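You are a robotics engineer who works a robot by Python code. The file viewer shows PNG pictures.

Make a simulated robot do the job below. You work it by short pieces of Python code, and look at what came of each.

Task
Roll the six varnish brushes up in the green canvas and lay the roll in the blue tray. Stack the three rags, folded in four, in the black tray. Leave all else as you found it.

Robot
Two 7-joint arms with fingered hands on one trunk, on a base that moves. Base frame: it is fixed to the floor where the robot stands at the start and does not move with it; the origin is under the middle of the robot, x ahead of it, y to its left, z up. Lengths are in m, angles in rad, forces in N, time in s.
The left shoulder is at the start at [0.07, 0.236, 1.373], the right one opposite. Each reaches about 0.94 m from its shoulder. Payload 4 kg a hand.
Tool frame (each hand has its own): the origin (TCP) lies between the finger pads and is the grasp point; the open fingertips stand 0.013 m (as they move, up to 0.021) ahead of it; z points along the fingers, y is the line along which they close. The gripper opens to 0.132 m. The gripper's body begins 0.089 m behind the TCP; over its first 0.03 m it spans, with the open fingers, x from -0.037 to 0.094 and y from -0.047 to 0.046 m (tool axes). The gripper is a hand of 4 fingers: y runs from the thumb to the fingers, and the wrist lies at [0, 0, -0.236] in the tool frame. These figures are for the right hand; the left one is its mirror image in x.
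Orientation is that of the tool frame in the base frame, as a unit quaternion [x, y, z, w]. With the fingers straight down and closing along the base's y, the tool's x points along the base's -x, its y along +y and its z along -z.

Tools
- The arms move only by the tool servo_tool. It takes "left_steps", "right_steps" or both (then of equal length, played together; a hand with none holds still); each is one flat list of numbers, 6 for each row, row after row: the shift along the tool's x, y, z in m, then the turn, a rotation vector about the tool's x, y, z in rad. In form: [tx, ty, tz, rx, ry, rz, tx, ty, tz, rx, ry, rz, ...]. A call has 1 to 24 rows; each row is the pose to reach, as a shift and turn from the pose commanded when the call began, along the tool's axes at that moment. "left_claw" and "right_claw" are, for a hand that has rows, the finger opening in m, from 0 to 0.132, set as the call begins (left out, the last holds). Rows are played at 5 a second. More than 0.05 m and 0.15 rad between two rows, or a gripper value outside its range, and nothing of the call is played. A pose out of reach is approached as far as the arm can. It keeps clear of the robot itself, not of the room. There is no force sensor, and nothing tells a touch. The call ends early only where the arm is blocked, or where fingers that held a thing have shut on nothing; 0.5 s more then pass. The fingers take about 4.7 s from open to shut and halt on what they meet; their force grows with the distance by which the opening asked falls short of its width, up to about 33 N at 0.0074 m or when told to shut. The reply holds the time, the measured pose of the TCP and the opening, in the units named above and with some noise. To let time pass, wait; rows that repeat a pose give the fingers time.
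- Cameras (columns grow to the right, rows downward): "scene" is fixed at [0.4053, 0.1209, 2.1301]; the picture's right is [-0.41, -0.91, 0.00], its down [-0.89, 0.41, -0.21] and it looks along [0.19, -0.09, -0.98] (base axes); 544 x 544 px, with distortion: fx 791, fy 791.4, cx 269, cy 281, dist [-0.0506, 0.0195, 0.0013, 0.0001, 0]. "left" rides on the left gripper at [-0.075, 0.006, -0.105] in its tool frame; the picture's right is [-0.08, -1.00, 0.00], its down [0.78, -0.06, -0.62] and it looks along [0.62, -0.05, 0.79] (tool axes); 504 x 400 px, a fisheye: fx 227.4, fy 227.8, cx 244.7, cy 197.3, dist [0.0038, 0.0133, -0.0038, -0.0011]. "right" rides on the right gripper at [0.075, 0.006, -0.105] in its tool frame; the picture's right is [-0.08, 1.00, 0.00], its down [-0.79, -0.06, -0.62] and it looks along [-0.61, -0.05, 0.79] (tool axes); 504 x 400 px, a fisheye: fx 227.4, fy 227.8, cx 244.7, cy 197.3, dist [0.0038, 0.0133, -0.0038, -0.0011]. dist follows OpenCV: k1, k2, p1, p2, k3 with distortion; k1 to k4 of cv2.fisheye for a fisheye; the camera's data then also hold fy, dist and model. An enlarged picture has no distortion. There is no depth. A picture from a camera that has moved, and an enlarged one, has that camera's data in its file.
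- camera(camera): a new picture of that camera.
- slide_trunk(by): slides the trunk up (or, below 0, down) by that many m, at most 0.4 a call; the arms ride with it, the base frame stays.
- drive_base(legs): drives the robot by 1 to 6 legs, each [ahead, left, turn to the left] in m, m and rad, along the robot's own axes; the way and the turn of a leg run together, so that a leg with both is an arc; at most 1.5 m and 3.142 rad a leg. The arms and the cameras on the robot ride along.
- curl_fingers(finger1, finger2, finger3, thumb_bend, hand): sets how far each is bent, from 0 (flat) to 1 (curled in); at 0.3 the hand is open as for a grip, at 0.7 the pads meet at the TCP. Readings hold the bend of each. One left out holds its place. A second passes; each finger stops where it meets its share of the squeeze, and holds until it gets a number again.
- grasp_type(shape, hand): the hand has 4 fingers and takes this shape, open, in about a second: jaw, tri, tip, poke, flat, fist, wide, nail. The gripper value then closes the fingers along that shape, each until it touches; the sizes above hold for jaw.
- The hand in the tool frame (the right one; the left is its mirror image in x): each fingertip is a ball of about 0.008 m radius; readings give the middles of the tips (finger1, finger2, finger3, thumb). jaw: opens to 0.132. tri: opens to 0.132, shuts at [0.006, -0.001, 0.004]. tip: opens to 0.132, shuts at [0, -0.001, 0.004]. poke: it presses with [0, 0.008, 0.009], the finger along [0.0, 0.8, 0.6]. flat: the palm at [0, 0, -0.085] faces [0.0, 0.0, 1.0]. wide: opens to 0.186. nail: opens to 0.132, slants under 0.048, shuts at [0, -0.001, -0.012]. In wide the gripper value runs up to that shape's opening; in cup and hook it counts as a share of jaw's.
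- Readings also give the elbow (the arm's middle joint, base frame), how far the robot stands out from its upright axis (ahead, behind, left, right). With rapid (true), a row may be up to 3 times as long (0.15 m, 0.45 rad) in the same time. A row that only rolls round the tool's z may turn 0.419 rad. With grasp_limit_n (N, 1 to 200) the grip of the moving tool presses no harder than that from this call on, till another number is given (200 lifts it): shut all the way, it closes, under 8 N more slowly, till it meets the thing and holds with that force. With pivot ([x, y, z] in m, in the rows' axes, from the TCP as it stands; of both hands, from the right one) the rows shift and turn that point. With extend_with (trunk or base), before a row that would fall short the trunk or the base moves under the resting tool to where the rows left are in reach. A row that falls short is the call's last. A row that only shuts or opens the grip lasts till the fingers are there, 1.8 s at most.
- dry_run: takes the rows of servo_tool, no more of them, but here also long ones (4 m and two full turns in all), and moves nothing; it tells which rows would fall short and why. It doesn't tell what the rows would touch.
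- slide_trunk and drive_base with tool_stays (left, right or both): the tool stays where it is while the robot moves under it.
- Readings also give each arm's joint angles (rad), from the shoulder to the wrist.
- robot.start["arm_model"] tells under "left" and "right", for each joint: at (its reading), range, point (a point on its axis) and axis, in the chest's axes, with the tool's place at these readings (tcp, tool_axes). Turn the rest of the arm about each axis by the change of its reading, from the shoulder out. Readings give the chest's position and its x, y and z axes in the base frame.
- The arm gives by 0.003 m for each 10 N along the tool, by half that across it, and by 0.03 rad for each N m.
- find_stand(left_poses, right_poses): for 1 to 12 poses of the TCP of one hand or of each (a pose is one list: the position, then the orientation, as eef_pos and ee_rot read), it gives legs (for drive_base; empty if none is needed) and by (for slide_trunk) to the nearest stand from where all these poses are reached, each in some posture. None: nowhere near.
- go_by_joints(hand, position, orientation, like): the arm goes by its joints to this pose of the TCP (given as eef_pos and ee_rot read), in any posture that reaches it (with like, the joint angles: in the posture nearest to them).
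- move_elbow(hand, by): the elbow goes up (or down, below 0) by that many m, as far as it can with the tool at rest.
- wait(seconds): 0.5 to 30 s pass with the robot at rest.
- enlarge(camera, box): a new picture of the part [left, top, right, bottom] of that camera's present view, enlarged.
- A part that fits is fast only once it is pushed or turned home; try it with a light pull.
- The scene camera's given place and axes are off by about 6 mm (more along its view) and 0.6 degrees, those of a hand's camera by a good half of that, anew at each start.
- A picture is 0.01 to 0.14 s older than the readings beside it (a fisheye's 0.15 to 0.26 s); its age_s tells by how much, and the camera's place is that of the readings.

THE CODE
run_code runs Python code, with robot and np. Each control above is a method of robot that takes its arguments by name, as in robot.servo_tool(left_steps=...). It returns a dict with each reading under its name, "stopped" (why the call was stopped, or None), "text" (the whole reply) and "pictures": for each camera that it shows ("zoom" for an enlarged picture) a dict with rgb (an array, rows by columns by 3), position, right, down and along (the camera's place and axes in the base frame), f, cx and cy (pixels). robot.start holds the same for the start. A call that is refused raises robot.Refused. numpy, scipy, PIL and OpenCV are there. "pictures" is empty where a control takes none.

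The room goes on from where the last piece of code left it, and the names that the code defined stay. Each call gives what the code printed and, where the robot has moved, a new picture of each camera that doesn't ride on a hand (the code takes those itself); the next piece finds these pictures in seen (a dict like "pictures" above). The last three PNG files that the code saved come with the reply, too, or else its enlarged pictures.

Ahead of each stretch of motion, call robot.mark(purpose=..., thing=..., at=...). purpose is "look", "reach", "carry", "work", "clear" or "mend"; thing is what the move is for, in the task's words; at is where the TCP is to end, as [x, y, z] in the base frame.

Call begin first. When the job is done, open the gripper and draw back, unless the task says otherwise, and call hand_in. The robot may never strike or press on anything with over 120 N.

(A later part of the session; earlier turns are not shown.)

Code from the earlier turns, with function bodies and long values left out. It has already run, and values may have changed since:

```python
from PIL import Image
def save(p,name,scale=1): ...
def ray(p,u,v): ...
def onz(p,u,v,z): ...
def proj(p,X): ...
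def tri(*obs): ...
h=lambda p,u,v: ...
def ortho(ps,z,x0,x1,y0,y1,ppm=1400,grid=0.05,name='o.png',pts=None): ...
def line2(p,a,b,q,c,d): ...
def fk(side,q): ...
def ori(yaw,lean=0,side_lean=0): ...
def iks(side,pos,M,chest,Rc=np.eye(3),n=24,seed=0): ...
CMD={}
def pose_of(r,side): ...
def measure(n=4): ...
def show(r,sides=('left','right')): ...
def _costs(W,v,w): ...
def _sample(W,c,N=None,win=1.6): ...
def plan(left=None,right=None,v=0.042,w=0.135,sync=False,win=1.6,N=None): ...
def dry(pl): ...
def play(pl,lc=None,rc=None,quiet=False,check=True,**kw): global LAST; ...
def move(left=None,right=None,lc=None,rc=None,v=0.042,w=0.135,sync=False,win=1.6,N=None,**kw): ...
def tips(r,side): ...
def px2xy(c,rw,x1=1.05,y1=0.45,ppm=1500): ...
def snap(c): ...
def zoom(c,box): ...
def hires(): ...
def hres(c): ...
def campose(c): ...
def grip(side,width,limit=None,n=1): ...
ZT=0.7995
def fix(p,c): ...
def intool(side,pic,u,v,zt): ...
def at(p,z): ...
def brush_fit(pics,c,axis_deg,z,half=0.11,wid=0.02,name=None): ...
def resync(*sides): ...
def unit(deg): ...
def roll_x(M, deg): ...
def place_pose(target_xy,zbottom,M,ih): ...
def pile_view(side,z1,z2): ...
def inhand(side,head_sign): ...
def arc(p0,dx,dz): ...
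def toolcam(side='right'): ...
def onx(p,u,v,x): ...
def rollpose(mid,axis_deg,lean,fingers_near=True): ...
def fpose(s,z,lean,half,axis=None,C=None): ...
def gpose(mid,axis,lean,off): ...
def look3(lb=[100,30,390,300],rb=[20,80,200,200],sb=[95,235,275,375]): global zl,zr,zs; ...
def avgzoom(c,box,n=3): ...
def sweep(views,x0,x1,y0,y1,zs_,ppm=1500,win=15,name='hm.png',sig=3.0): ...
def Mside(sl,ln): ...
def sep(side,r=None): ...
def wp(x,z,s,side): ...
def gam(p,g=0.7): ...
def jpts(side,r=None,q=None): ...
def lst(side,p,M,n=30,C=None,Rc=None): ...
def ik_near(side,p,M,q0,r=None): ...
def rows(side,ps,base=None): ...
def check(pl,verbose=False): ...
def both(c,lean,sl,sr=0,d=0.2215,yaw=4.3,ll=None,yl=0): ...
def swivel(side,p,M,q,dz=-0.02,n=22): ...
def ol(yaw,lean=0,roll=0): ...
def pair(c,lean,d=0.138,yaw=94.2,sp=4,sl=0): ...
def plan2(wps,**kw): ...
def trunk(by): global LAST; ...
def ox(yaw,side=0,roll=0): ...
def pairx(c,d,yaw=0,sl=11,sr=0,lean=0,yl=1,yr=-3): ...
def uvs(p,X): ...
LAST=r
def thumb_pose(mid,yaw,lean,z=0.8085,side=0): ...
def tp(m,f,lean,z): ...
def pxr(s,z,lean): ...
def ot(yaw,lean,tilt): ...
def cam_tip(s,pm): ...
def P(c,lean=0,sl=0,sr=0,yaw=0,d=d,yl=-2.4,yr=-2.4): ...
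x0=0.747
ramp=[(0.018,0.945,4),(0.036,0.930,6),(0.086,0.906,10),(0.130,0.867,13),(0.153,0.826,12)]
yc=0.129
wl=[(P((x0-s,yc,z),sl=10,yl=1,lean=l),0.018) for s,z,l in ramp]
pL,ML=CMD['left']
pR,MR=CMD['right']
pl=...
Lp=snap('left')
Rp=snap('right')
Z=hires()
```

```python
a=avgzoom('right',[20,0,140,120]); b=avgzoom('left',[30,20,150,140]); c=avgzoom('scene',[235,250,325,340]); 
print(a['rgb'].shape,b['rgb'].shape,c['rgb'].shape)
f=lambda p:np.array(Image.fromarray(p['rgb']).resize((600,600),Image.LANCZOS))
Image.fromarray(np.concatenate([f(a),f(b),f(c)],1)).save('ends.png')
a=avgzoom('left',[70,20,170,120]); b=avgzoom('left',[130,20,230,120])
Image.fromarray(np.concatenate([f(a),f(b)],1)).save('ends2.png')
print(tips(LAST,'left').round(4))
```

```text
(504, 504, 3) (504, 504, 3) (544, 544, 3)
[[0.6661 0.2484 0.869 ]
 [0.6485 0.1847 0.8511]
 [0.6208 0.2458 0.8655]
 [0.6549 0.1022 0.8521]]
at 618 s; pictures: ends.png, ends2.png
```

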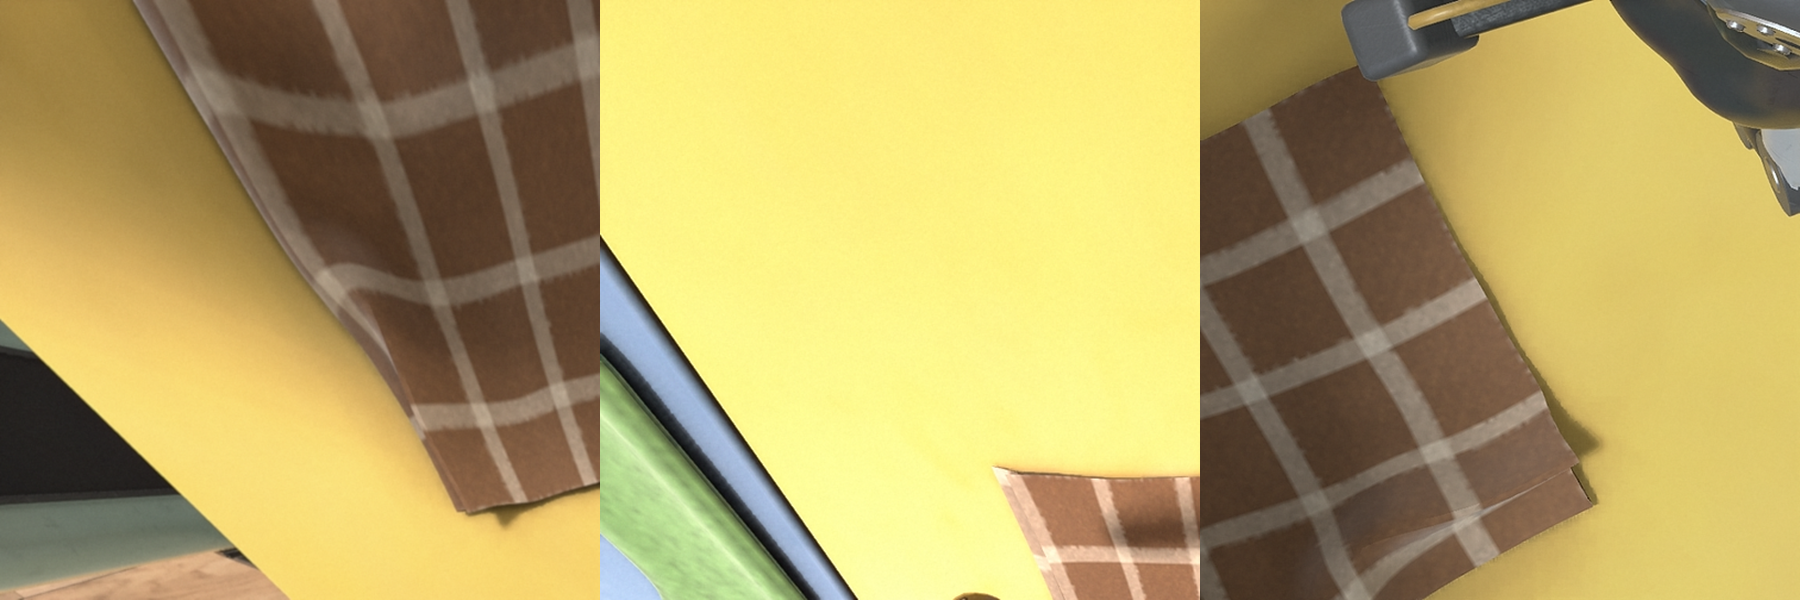

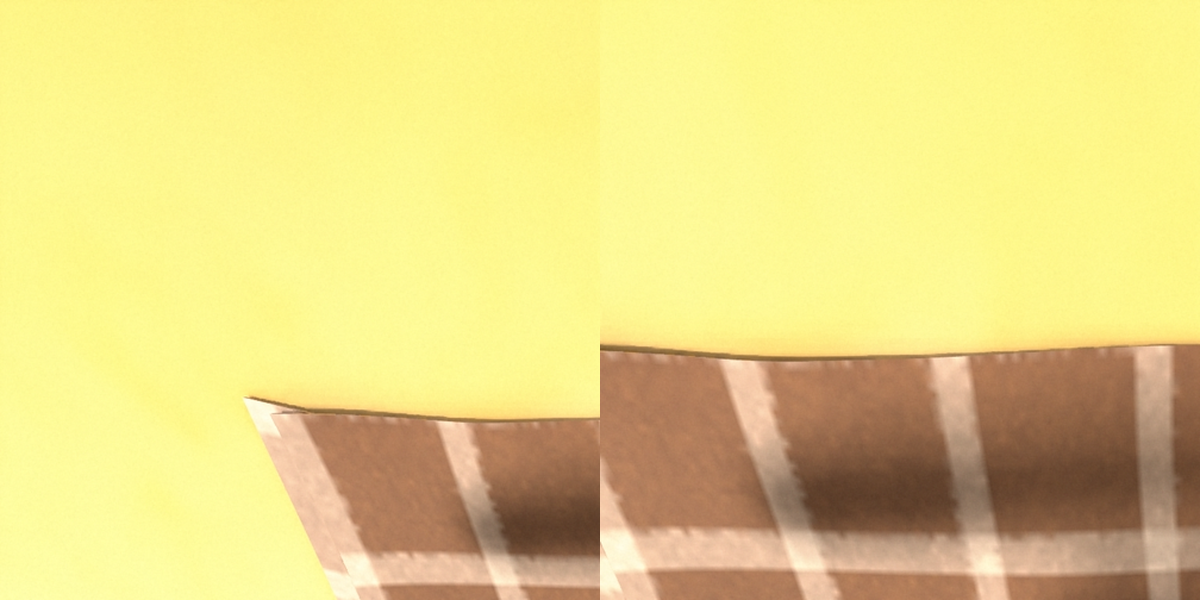

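```python
M=ol(95,3,0.5)
tgt=np.array([0.649,0.138,0.812])
robot.mark(purpose='reach',thing='brown rag',at=tgt.tolist())
move(left=[(tgt+[0,0,0.02],M,0.02),(tgt,M,0.01)])
print(tips(LAST,'left').round(4))
La=snap('left')
move(left=[(tgt,M,0.01,8)],lc=0.0,N=10,check=False)
print(sep('left'),tips(LAST,'left').round(4))
Lb=snap('left')
Image.fromarray(np.concatenate([La['rgb'],Lb['rgb']],1)).resize((1764,700),Image.LANCZOS).save('hand_pair_d.png')
save(avgzoom('left',[150,70,350,270]),'z_d.png',1.6)
```

```text
t 619.4 stopped None
  left [0.6493, 0.1373, 0.8144] err mm [ 0.3 -0.7  2.4] rot 0.007 w 0.065 elbow [0.3261, 0.3069, 1.124] q [0.192, -0.093, -0.578, 1.244, 0.002, -1.407, 2.168]
[[0.6621 0.2415 0.8282]
 [0.6448 0.1789 0.8089]
 [0.6168 0.2382 0.8247]
 [0.6529 0.0951 0.8105]]
t 625.7 stopped None
  left [0.65, 0.1372, 0.8139] err mm [ 1.  -0.8  1.9] rot 0.003 w 0.0084 elbow [0.325, 0.3069, 1.1239] q [0.188, -0.093, -0.572, 1.246, -0.002, -1.401, 2.164]
0.0198 [[0.6653 0.2157 0.8101]
 [0.6486 0.1525 0.8093]
 [0.6201 0.2193 0.8099]
 [0.6512 0.1331 0.8122]]
at 626 s; pictures: scene, hand_pair_d.png, z_d.png
```

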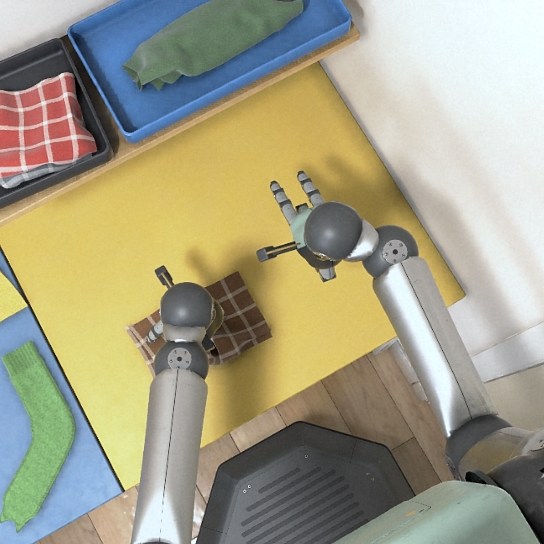

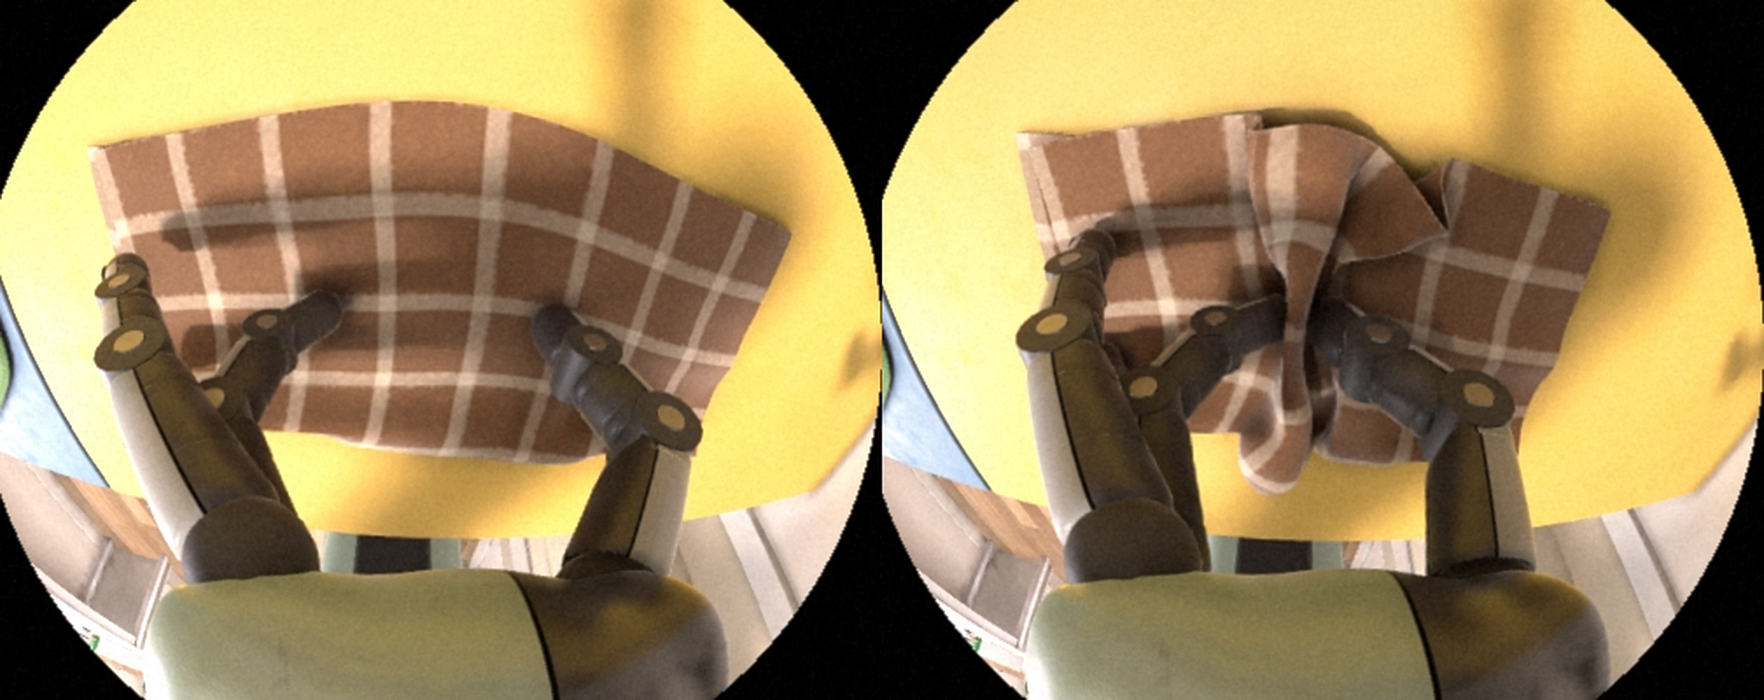

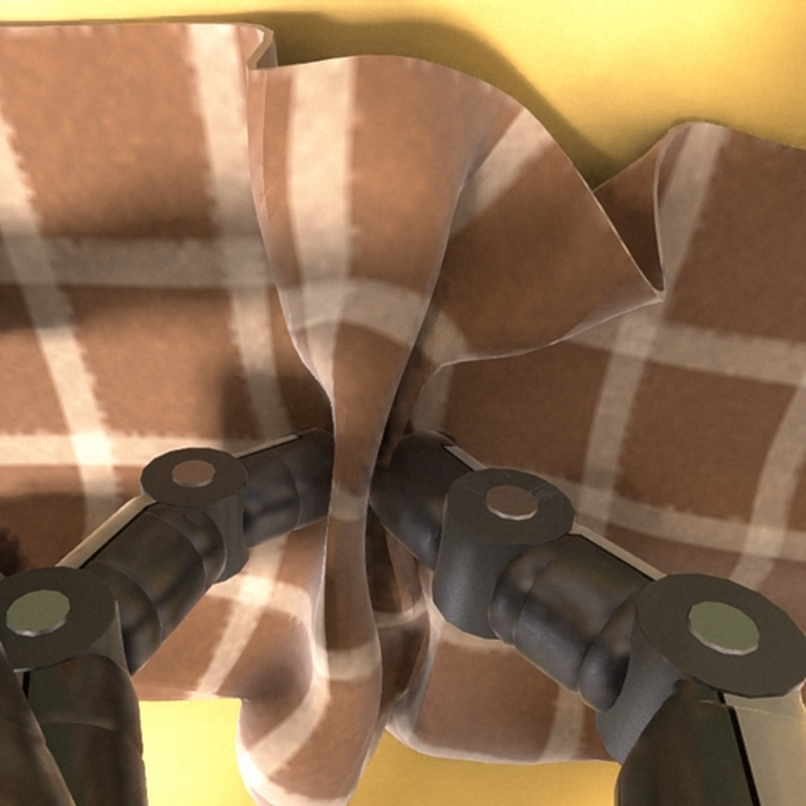

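```python
pl=plan(left=[(tgt+[0,0,0.02],None,0.012),((0.652,0.148,0.90),ol(94,7,0.5),0.025),((0.658,0.17,0.955),ol(89,12,0),0.025),((0.665,0.19,0.99),ol(82,17,0),0.022)])
print(len(pl['left']),check(pl))
robot.mark(purpose='carry',thing='brown rag',at=[0.665,0.19,0.99])
play(pl)
print(sep('left'))
Lp=snap('left'); Rp=snap('right')
Image.fromarray(np.concatenate([Lp['rgb'],Rp['rgb']],1)).resize((1764,700),Image.LANCZOS).save('hand_pair_e.png')
save(zoom('scene',[70,220,270,420]),'z_e.png',1.6)
```

```text
11 {'left': (np.float64(0.0), np.float64(0.31), np.float64(0.31))}
t 628.4 stopped None
  left [0.6645, 0.1896, 0.9891] err mm [-0.5 -0.4 -0.9] rot 0.005 w 0.0084 elbow [0.2849, 0.351, 1.113] q [0.075, 0.033, -0.476, 1.904, -0.171, -1.67, 2.012]
0.0198
at 629 s; pictures: scene, hand_pair_e.png, z_e.png
```

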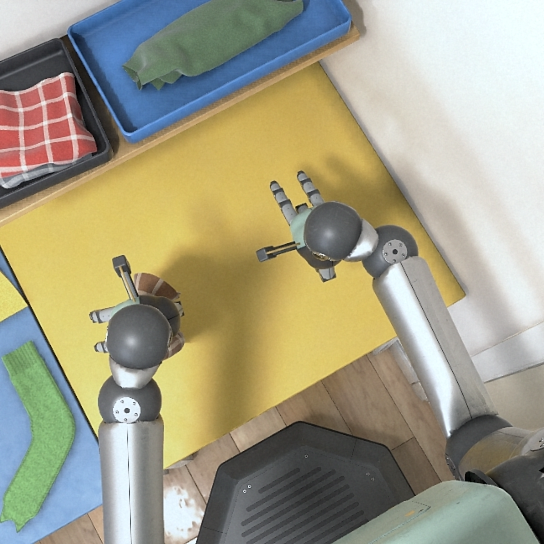

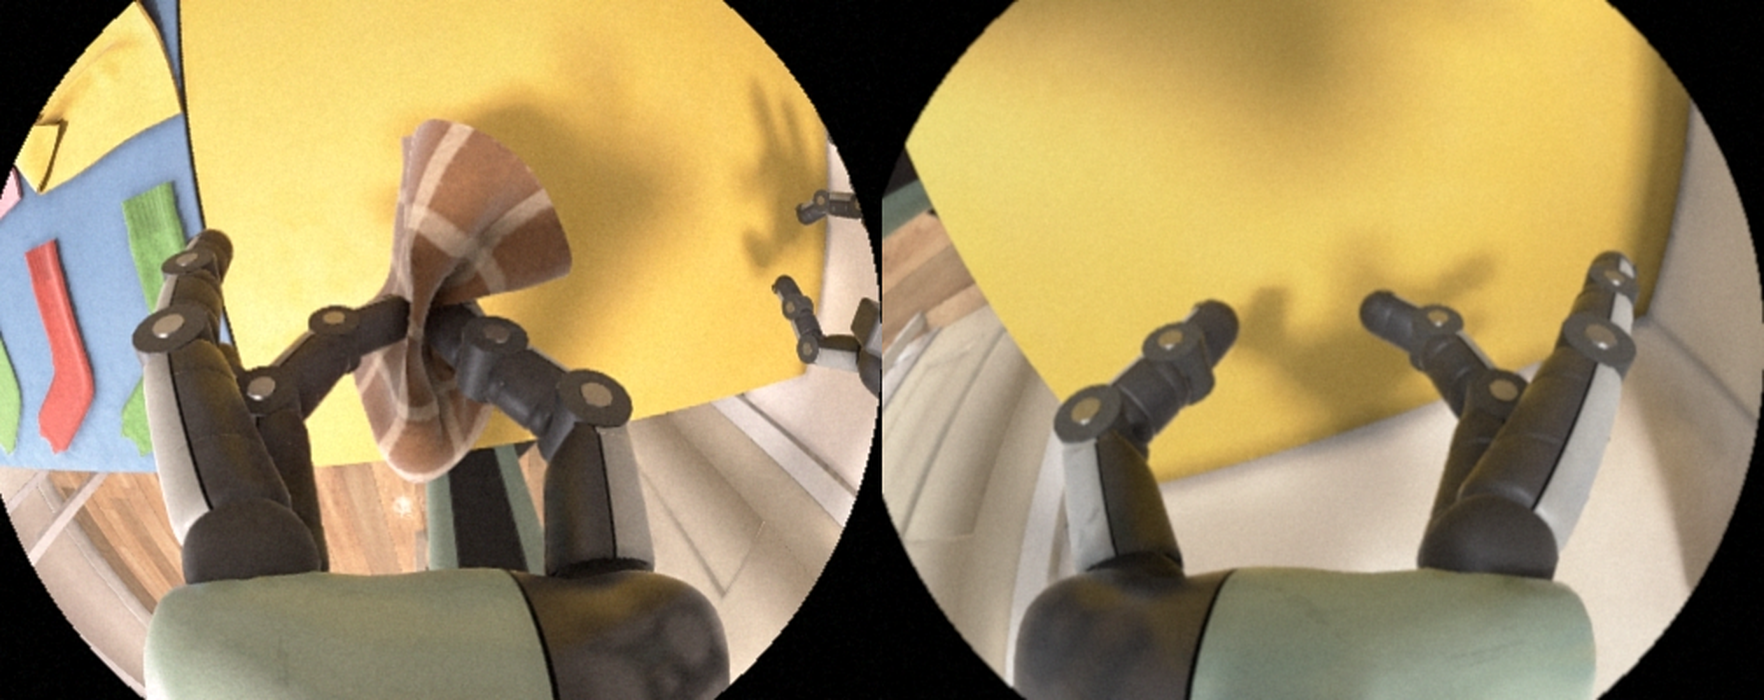

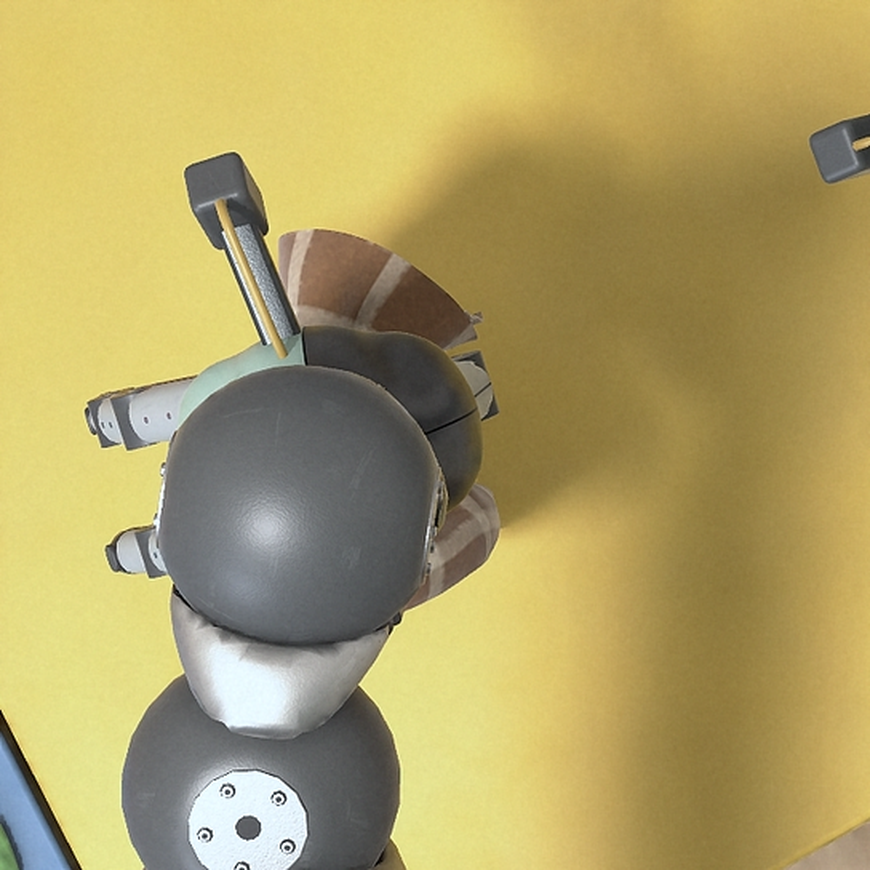

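```python
Z=[snap('scene'),avgzoom('scene',[0,20,200,220])]
ortho(Z,1.138,0.82,1.08,0.08,0.38,ppm=3000,name='o_stack0.png')
yT=0.235
wc=[((0.69,0.22,1.075),ori(56,30),0.035),((0.715,0.24,1.19),ori(27,43),0.035),((0.765,0.25,1.305),ori(7,50),0.035),((0.87,0.242,1.34),ori(2,54),0.03),((0.955,yT,1.33),ori(2,57),0.022)]
pl=plan(left=wc)
print(len(pl['left']),check(pl,True)); print(dry(pl))
```

```text
left [0.667 0.192 0.997] [ 0.09  0.04 -0.47  1.91 -0.19 -1.67  1.98] [0.29 0.35 1.11] 0.0
left [0.679 0.207 1.037] [ 0.13  0.11 -0.5   2.   -0.27 -1.7   1.9 ] [0.3  0.38 1.12] 0.0
left [0.691 0.221 1.083] [ 0.17  0.15 -0.5   2.1  -0.37 -1.71  1.76] [0.31 0.39 1.12] 0.0
left [0.704 0.231 1.137] [ 0.22  0.15 -0.47  2.18 -0.44 -1.76  1.56] [0.33 0.39 1.13] 0.0
left [0.718 0.24  1.194] [ 0.26  0.11 -0.41  2.25 -0.5  -1.78  1.29] [0.35 0.38 1.13] 0.0
left [0.744 0.246 1.257] [ 0.37  0.01 -0.33  2.24 -0.52 -1.85  1.01] [0.39 0.35 1.15] 0.0
left [0.779 0.249 1.309] [ 0.51 -0.05 -0.27  2.16 -0.55 -1.86  0.81] [0.43 0.34 1.17] 0.0
left [0.835 0.245 1.328] [ 0.64 -0.02 -0.29  1.99 -0.56 -1.76  0.82] [0.46 0.35 1.2 ] 0.0
left [0.886 0.241 1.338] [ 0.76  0.03 -0.35  1.81 -0.55 -1.63  0.85] [0.49 0.37 1.23] 0.0
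left [0.929 0.237 1.333] [ 0.85  0.1  -0.45  1.66 -0.49 -1.49  0.9 ] [0.51 0.39 1.25] 0.0
left [0.955 0.235 1.33 ] [ 0.91  0.13 -0.51  1.56 -0.44 -1.41  0.92] [0.52 0.4  1.27] 0.0
left [0.955 0.235 1.33 ] [ 0.91  0.13 -0.51  1.56 -0.44 -1.41  0.92] [0.52 0.4  1.27] 0.0
21 {'left': (np.float64(0.0), np.float64(0.15), np.float64(0.34))}
every row is in reach
left fingertips at the last pose, as now bent (base frame): [[1.001, 0.213, 1.392], [0.966, 0.236, 1.34], [1.0, 0.259, 1.4], [0.954, 0.235, 1.325]]
at 629 s; pictures: scene, o_stack0.png
```

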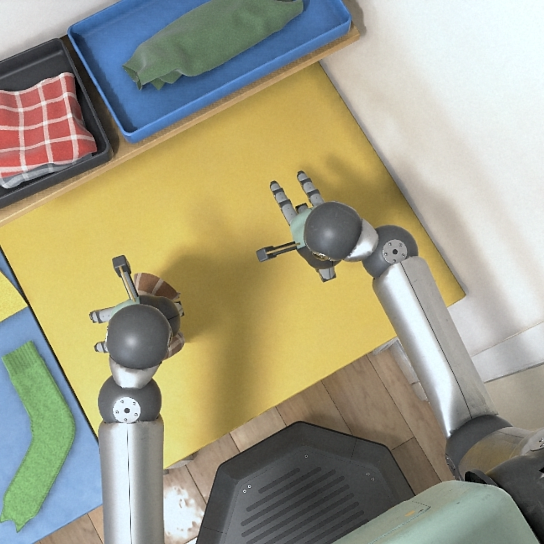

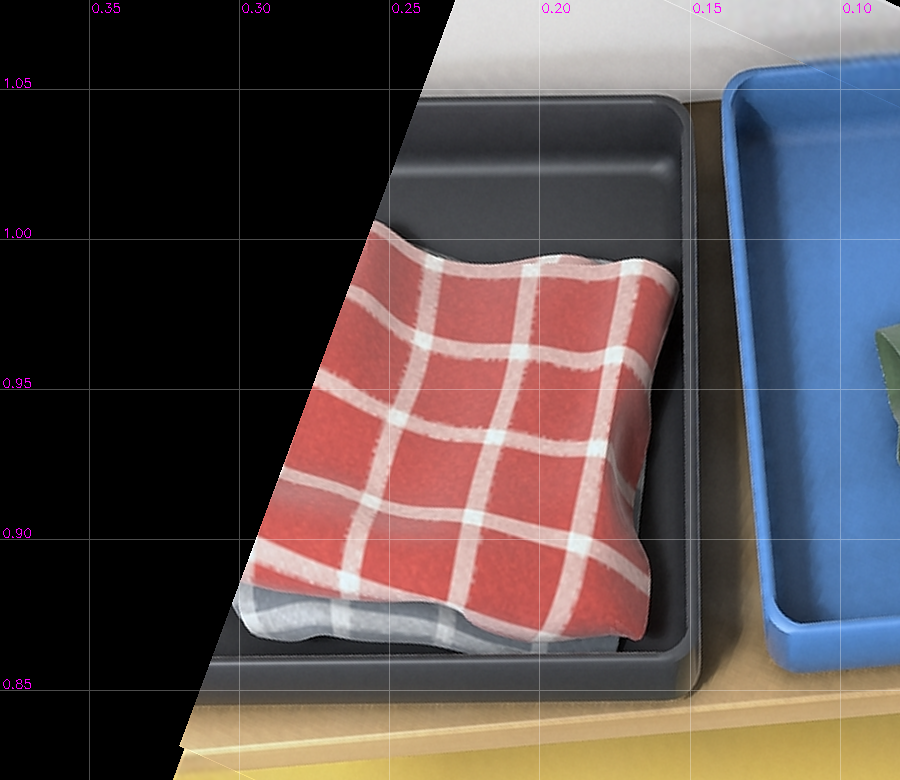

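```python
yT=0.238
wc=[((0.69,0.22,1.075),ori(56,30),0.035),((0.715,0.24,1.19),ori(27,43),0.035),((0.765,0.25,1.305),ori(7,50),0.035),((0.87,0.244,1.342),ori(2,54),0.03),((0.968,yT,1.33),ori(2,57),0.02)]
pl=plan(left=wc)
robot.mark(purpose='carry',thing='brown rag',at=[0.968,yT,1.33])
play(pl)
print(sep('left'))
Lp=snap('left'); Rp=snap('right')
save(Lp,'l_f.png',2.2)
save(zoom('scene',[0,0,200,200]),'z_f.png',1.6)
```

```text
t 634.1 stopped None
  left [0.967, 0.2392, 1.3298] err mm [-1.   1.2 -0.2] rot 0.003 w 0.0081 elbow [0.5221, 0.4, 1.271] q [0.927, 0.129, -0.515, 1.534, -0.433, -1.391, 0.911]
0.0185
at 634 s; pictures: scene, l_f.png, z_f.png
```

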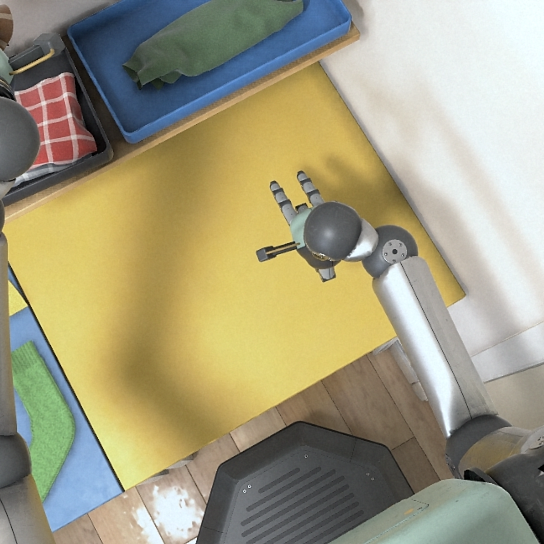

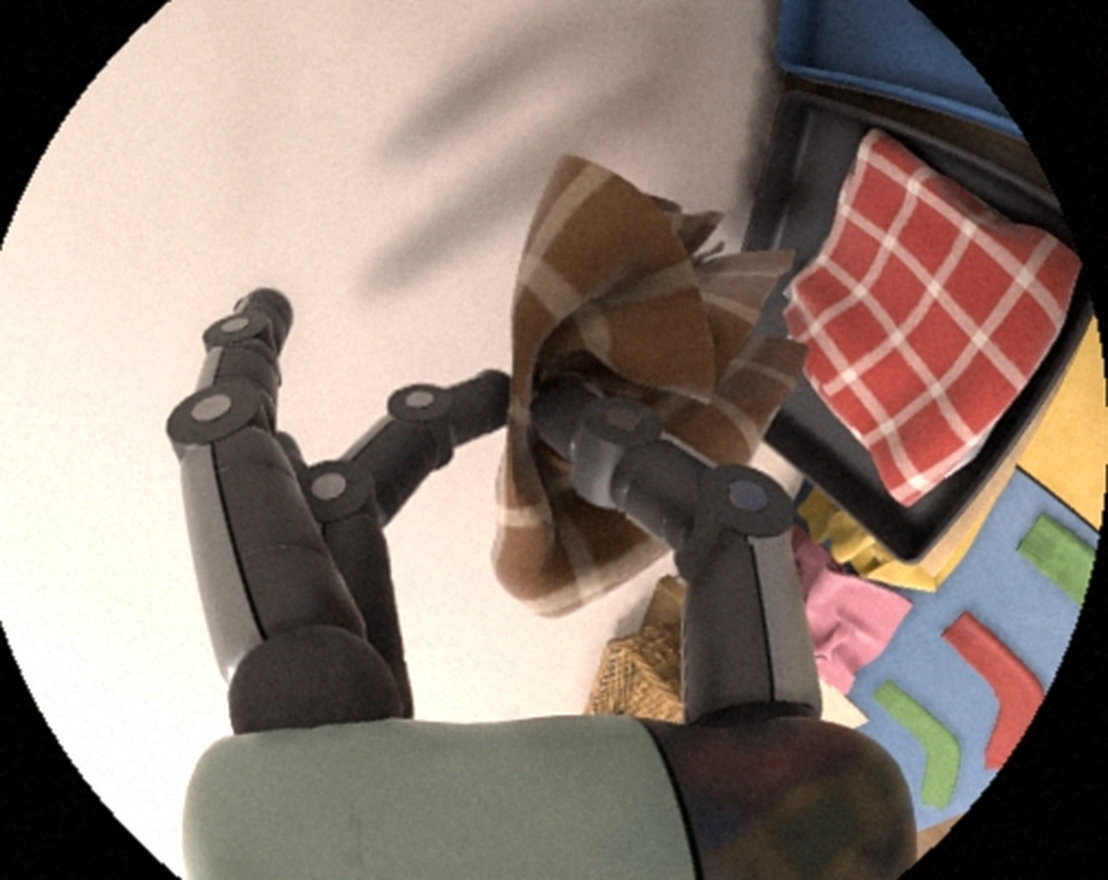

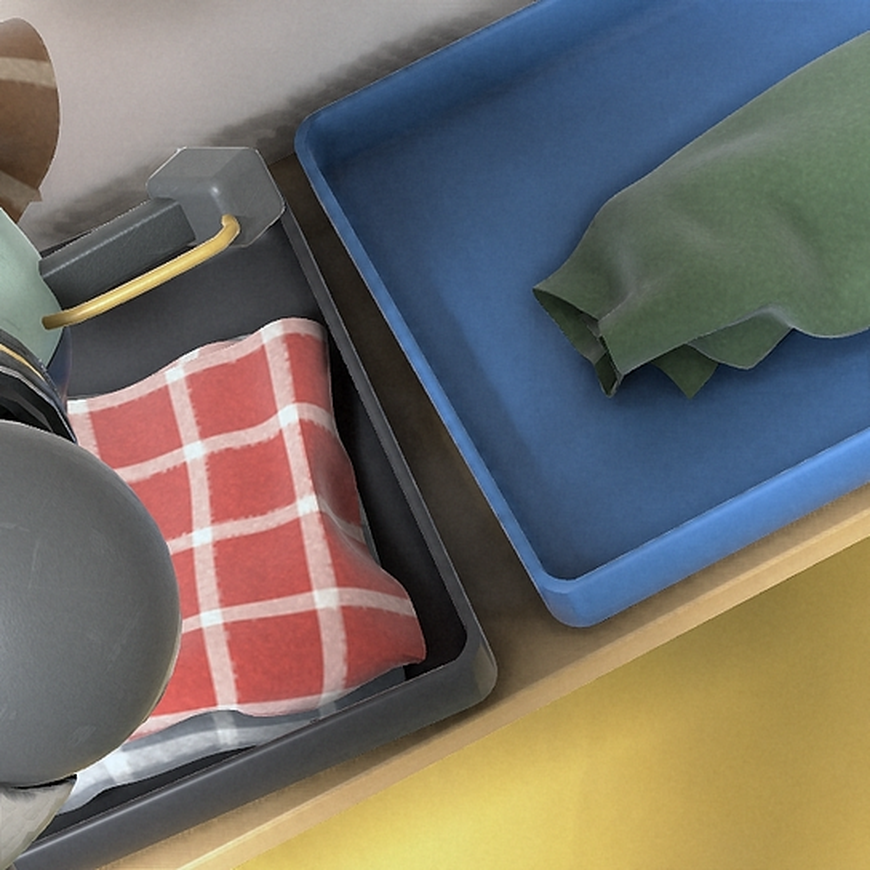

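```python
a=avgzoom('left',[205,50,405,290],4)
a2=dict(a); a2['rgb']=(255*(a['rgb']/255.)**0.7).astype(np.uint8)
save(a2,'z_g.png',2)
for u,v in [(792,252),(806,345),(722,213),(570,157),(713,398),(540,615),(790,300)]:
    o,d=ray(Lp,u/2.2,v/2.2)
    print((u,v),[ (o+d*t).round(3).tolist() for t in (0.12,0.16,0.2,0.24)])
print(Lp['position'])
```

```text
(792, 252) [[0.939, 0.187, 1.289], [0.956, 0.197, 1.254], [0.973, 0.207, 1.22], [0.991, 0.217, 1.185]]
(806, 345) [[0.927, 0.205, 1.29], [0.94, 0.221, 1.256], [0.954, 0.236, 1.222], [0.967, 0.252, 1.188]]
(722, 213) [[0.954, 0.184, 1.297], [0.977, 0.192, 1.265], [0.999, 0.201, 1.234], [1.022, 0.21, 1.202]]
(570, 157) [[0.981, 0.178, 1.322], [1.013, 0.184, 1.298], [1.044, 0.191, 1.274], [1.076, 0.198, 1.251]]
(713, 398) [[0.937, 0.222, 1.305], [0.954, 0.244, 1.276], [0.971, 0.266, 1.247], [0.988, 0.287, 1.218]]
(540, 615) [[0.929, 0.263, 1.355], [0.943, 0.299, 1.343], [0.957, 0.334, 1.33], [0.971, 0.369, 1.318]]
(790, 300) [[0.934, 0.197, 1.29], [0.951, 0.211, 1.256], [0.967, 0.224, 1.222], [0.983, 0.237, 1.188]]
[0.8864 0.1574 1.3927]
at 634 s; pictures: z_g.png
```

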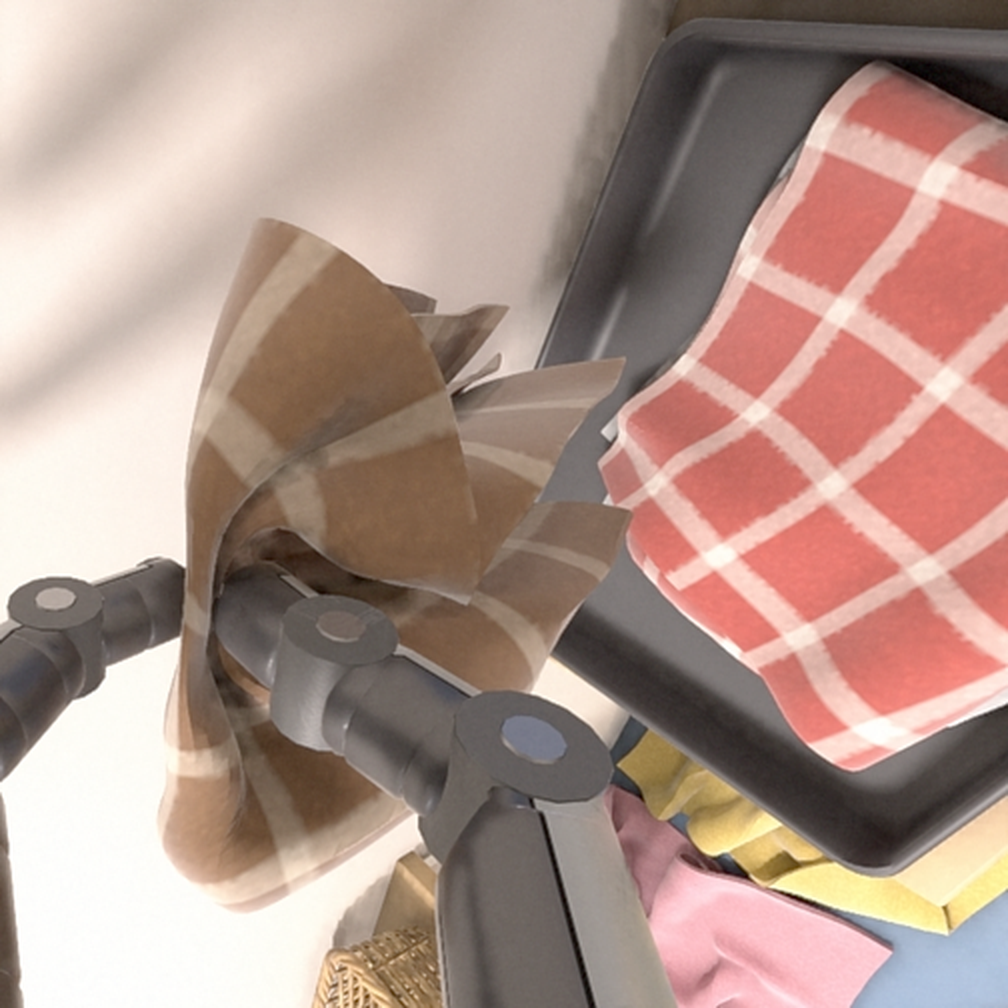

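```python
robot.mark(purpose='carry',thing='brown rag',at=[0.895,yT,1.172])
move(left=[((0.983,yT,1.31),ori(2,57),0.014),((0.983,yT,1.28),ori(2,56),0.012),((0.972,yT,1.264),ori(2,54),0.010)])
print(sep('left'))
Lp=snap('left')
def lz(name,box=(205,50,425,290),g=0.7,sc=2):
    a=avgzoom('left',list(box),4); a2=dict(a); a2['rgb']=(255*(a['rgb']/255.)**g).astype(np.uint8); save(a2,name,sc); return a
a=lz('z_h.png')
save(zoom('scene',[0,0,200,200]),'z_h2.png',1.6)
```

```text
t 637.1 stopped None
  left [0.971, 0.2381, 1.2642] err mm [-1.   0.1  0.2] rot 0.009 w 0.0081 elbow [0.5122, 0.4118, 1.26] q [0.89, 0.173, -0.599, 1.477, -0.417, -1.309, 0.981]
0.0197
at 637 s; pictures: scene, z_h.png, z_h2.png
```

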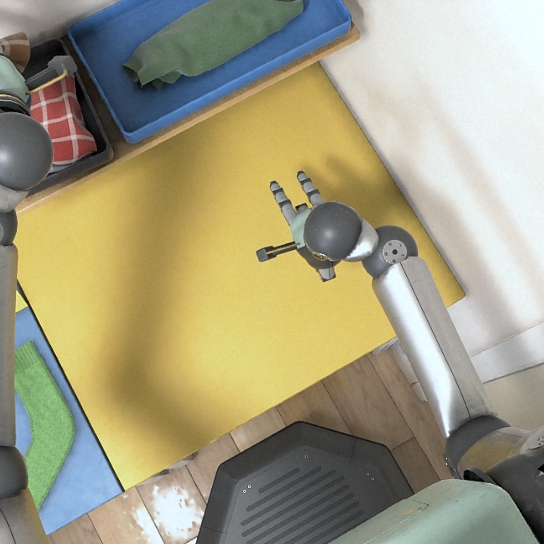

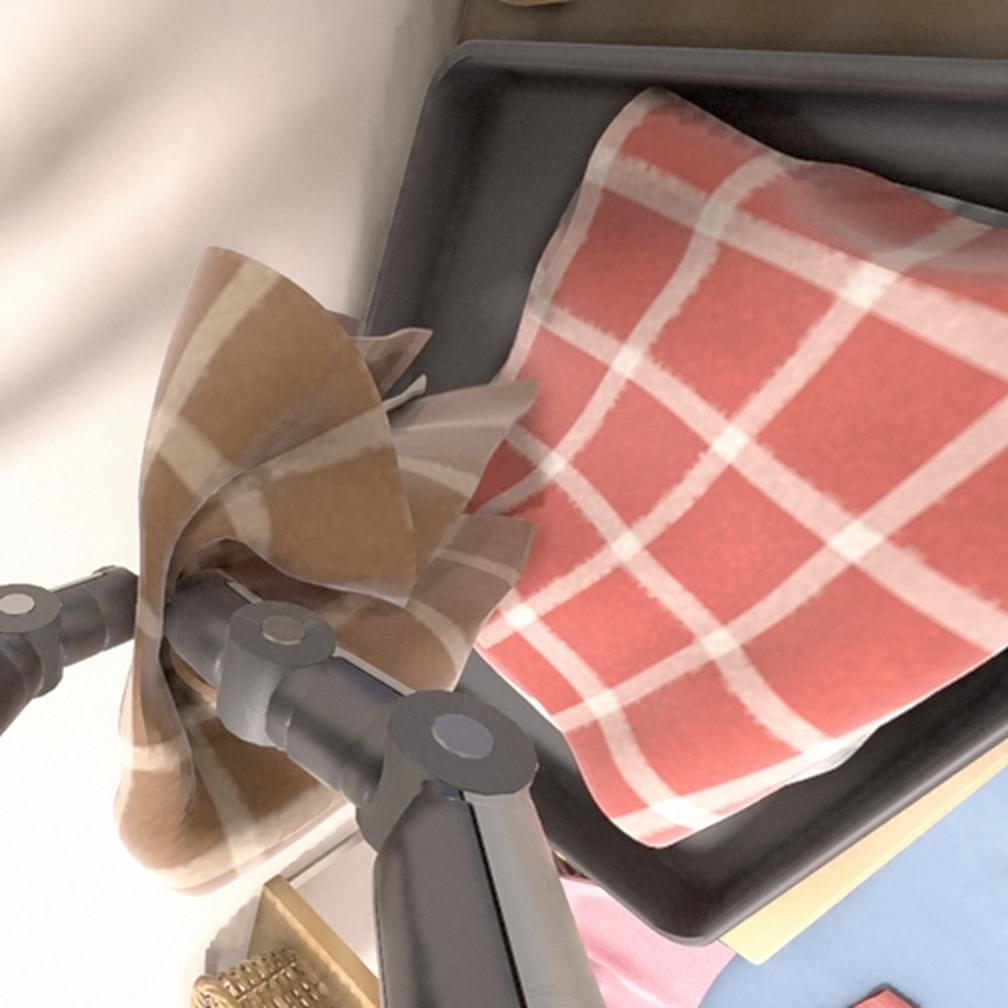

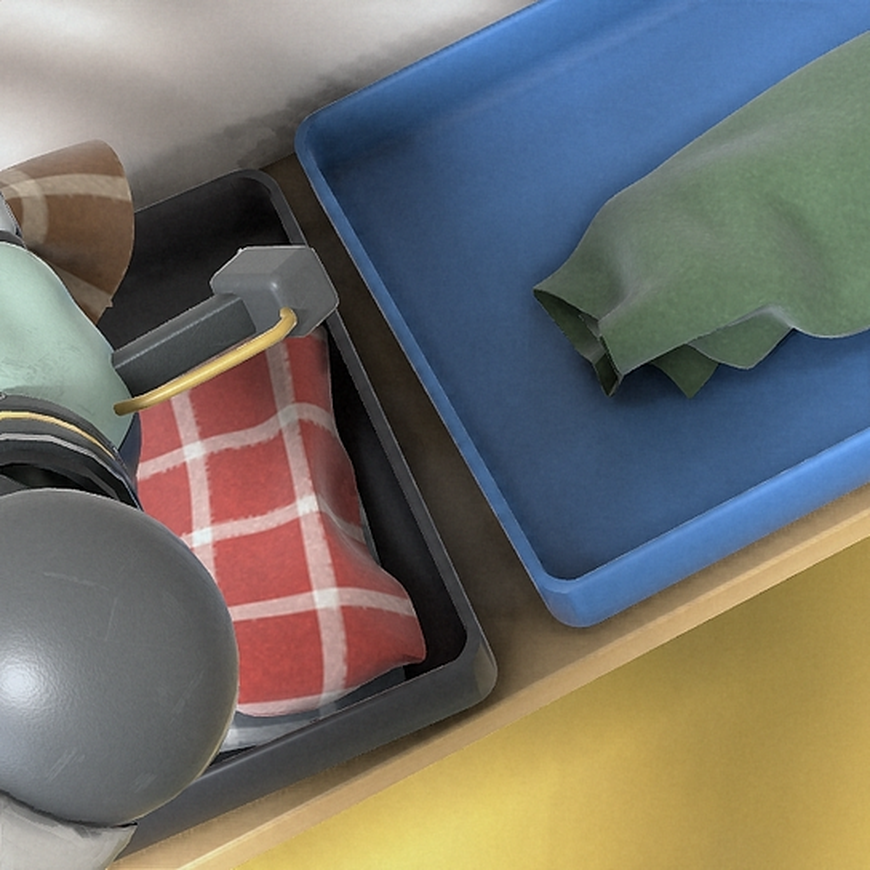

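```python
for u,v in [(537,380),(533,522),(432,330),(423,377),(405,603),(215,248)]:
    o,d=ray(a,u/2-.25,v/2-.25)
    print((u,v),[ ((o+d*t).round(3).tolist(),round(float(np.linalg.norm(o+d*t-CMD['left'][0])),3)) for t in (0.12,0.18,0.2,0.22,0.24)])
# red's height by two views
Zs=avgzoom('scene',[0,20,200,220])
print(tri(h(a,865,287),(Z[1],*proj(Z[1],[0.934,0.214,1.138]))))
print(tri(h(a,730,442),(Z[1],*proj(Z[1],[0.934,0.214,1.138]))))
print(tri(h(a,628,360),(Z[1],*proj(Z[1],[0.962,0.206,1.138]))))
print(tri(h(a,553,468),(Z[1],*proj(Z[1],[0.966,0.239,1.138]))))
```

```text
(537, 380) [([0.942, 0.186, 1.226], 0.071), ([0.966, 0.201, 1.173], 0.098), ([0.974, 0.206, 1.155], 0.113), ([0.982, 0.211, 1.138], 0.13), ([0.99, 0.216, 1.12], 0.147)]
(533, 522) [([0.932, 0.205, 1.229], 0.063), ([0.951, 0.229, 1.177], 0.09), ([0.957, 0.237, 1.16], 0.105), ([0.963, 0.245, 1.143], 0.122), ([0.969, 0.253, 1.125], 0.139)]
(432, 330) [([0.957, 0.183, 1.233], 0.065), ([0.989, 0.196, 1.184], 0.092), ([1.0, 0.2, 1.168], 0.107), ([1.01, 0.205, 1.151], 0.124), ([1.021, 0.209, 1.135], 0.141)]
(423, 377) [([0.956, 0.189, 1.234], 0.059), ([0.987, 0.206, 1.186], 0.086), ([0.997, 0.211, 1.169], 0.102), ([1.007, 0.217, 1.153], 0.118), ([1.018, 0.222, 1.137], 0.136)]
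(405, 603) [([0.94, 0.222, 1.242], 0.042), ([0.963, 0.254, 1.197], 0.069), ([0.971, 0.265, 1.182], 0.086), ([0.978, 0.276, 1.167], 0.104), ([0.986, 0.287, 1.152], 0.123)]
(215, 248) [([0.985, 0.176, 1.256], 0.064), ([1.031, 0.186, 1.219], 0.091), ([1.046, 0.189, 1.206], 0.106), ([1.061, 0.192, 1.193], 0.122), ([1.076, 0.196, 1.181], 0.14)]
(array([0.928 , 0.194 , 1.1469]), [0.0191, 0.0191])
(array([0.9355, 0.2126, 1.1325]), [0.0023, 0.0023])
(array([0.9707, 0.2058, 1.1191]), [0.0023, 0.0023])
(array([0.9775, 0.2409, 1.1141]), [0.0018, 0.0018])
at 637 s; pictures: 1941_zoom.png, 1942_zoom.png, 1943_zoom.png
```

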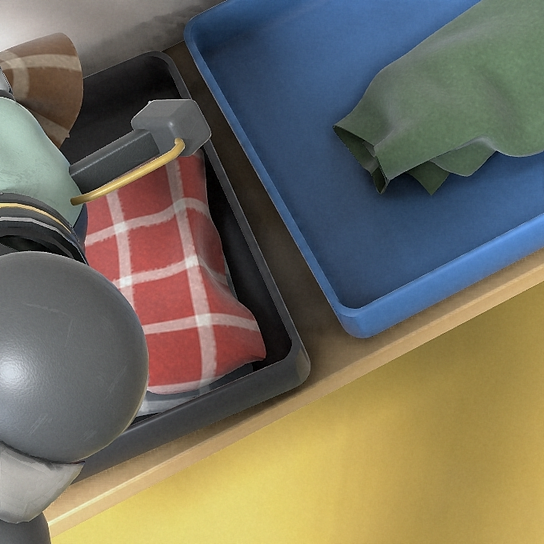

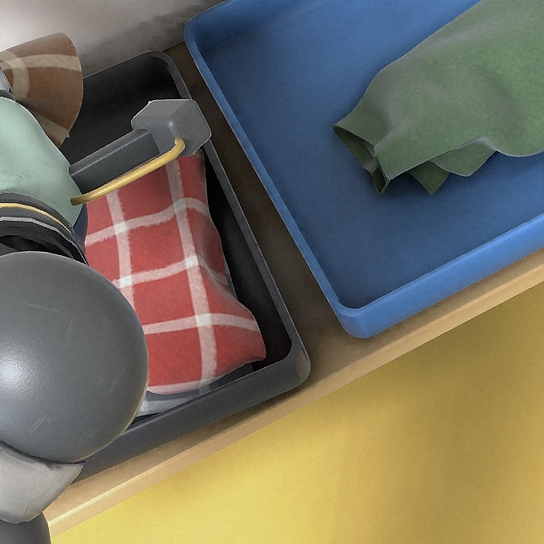

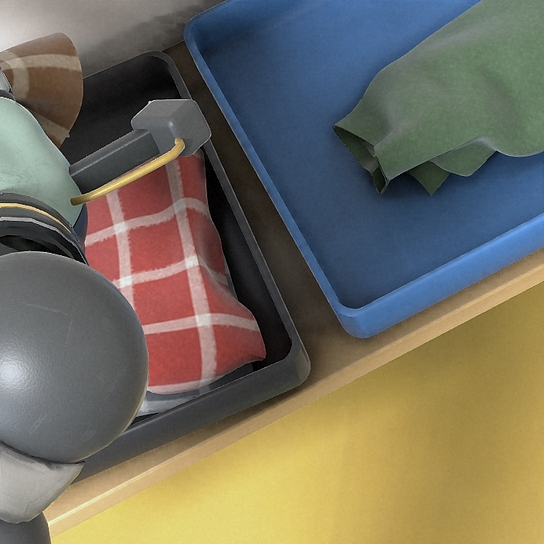

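```python
move(left=[((0.962,yT,1.243),ori(2,52),0.010),((0.942,yT,1.222),ori(2,48),0.010)])
print(sep('left'))
a=lz('z_i.png')
save(zoom('scene',[0,0,200,200]),'z_i2.png',1.6)
```

```text
t 639.1 stopped None
  left [0.9411, 0.2384, 1.2216] err mm [-0.9  0.4 -0.4] rot 0.004 w 0.0081 elbow [0.493, 0.3979, 1.2309] q [0.787, 0.129, -0.504, 1.522, -0.485, -1.389, 0.956]
0.0197
at 639 s; pictures: scene, z_i.png, z_i2.png
```

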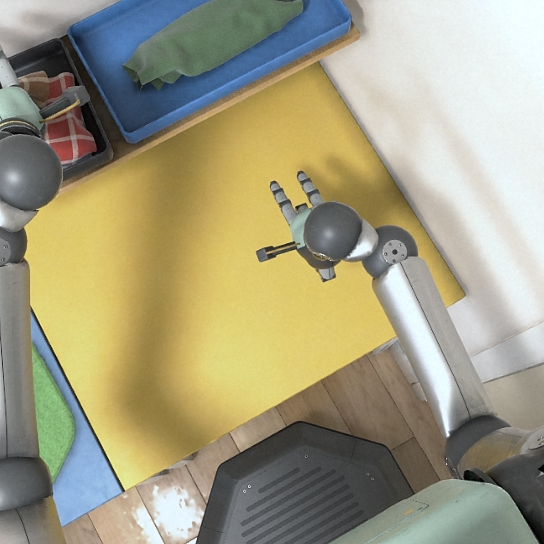

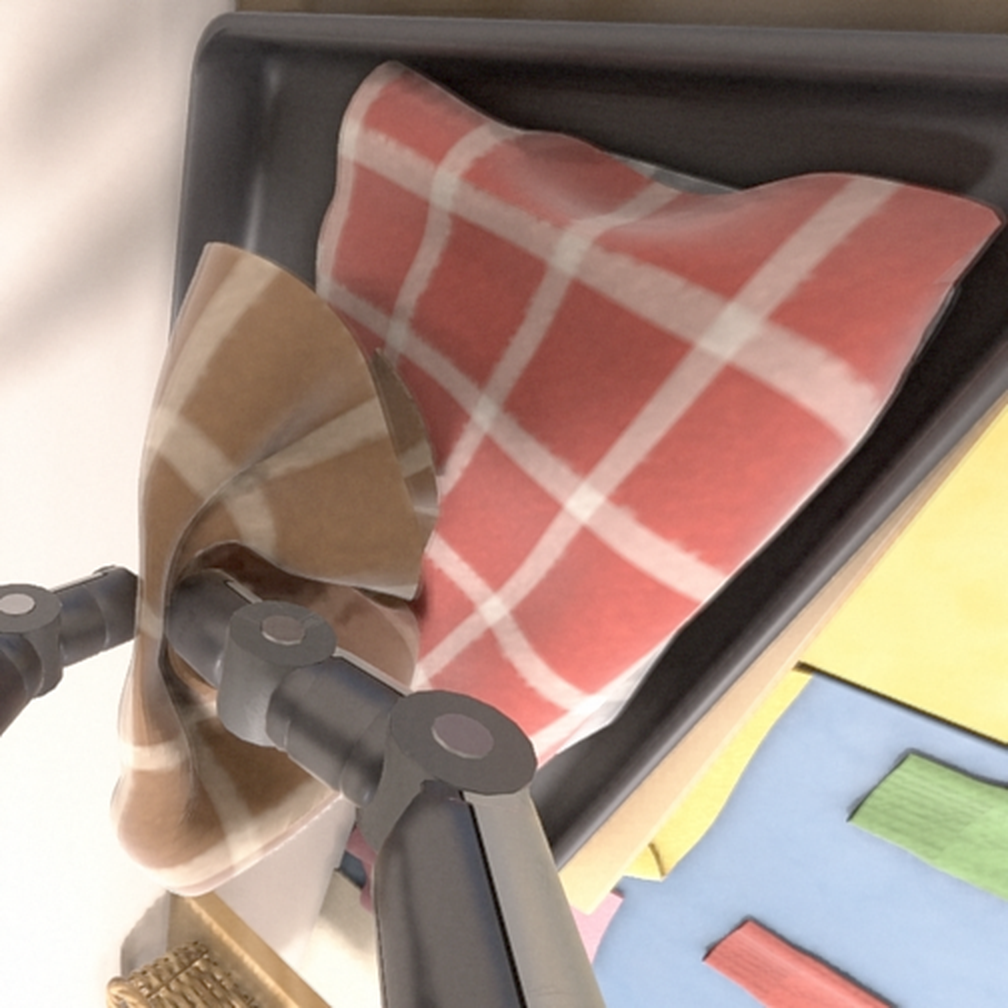

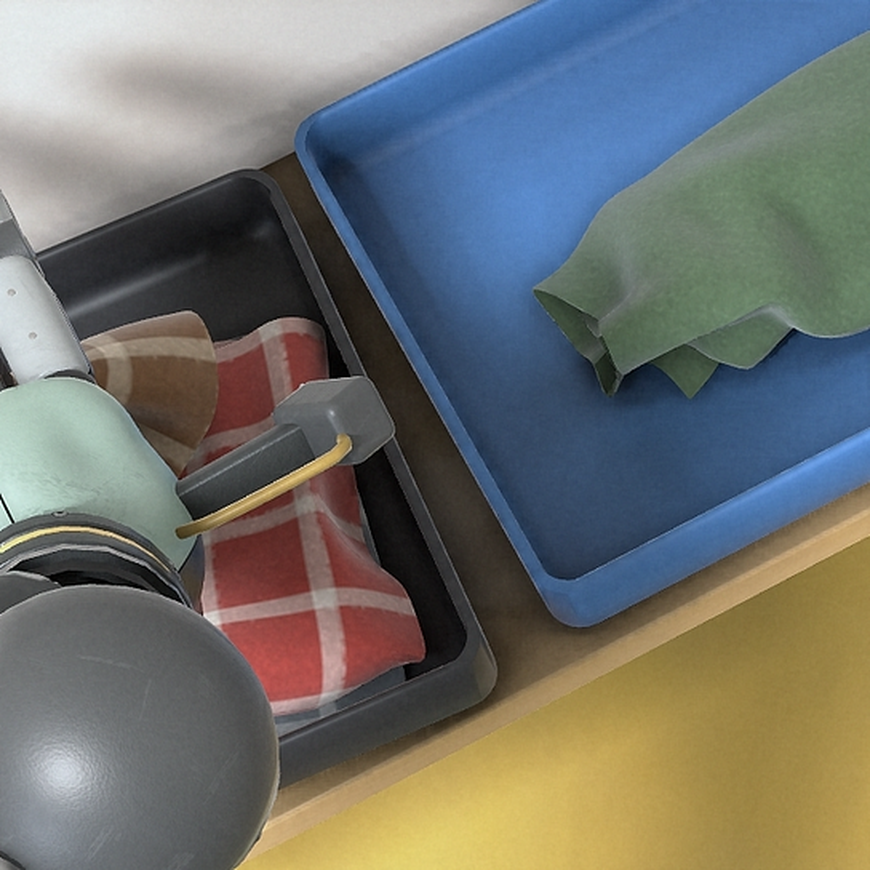

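```python
move(left=[((0.918,yT,1.204),ori(2,43),0.010),((0.903,yT,1.186),ori(2,36),0.010)])
print(sep('left'))
a=lz('z_j.png',box=(130,20,430,320))
save(zoom('scene',[0,0,200,200]),'z_j2.png',1.6)
```

```text
t 640.9 stopped None
  left [0.9017, 0.2383, 1.1856] err mm [-1.3  0.3 -0.4] rot 0.005 w 0.0078 elbow [0.4777, 0.3478, 1.21] q [0.698, -0.031, -0.288, 1.518, -0.597, -1.597, 0.843]
0.0189
at 641 s; pictures: scene, z_j.png, z_j2.png
```

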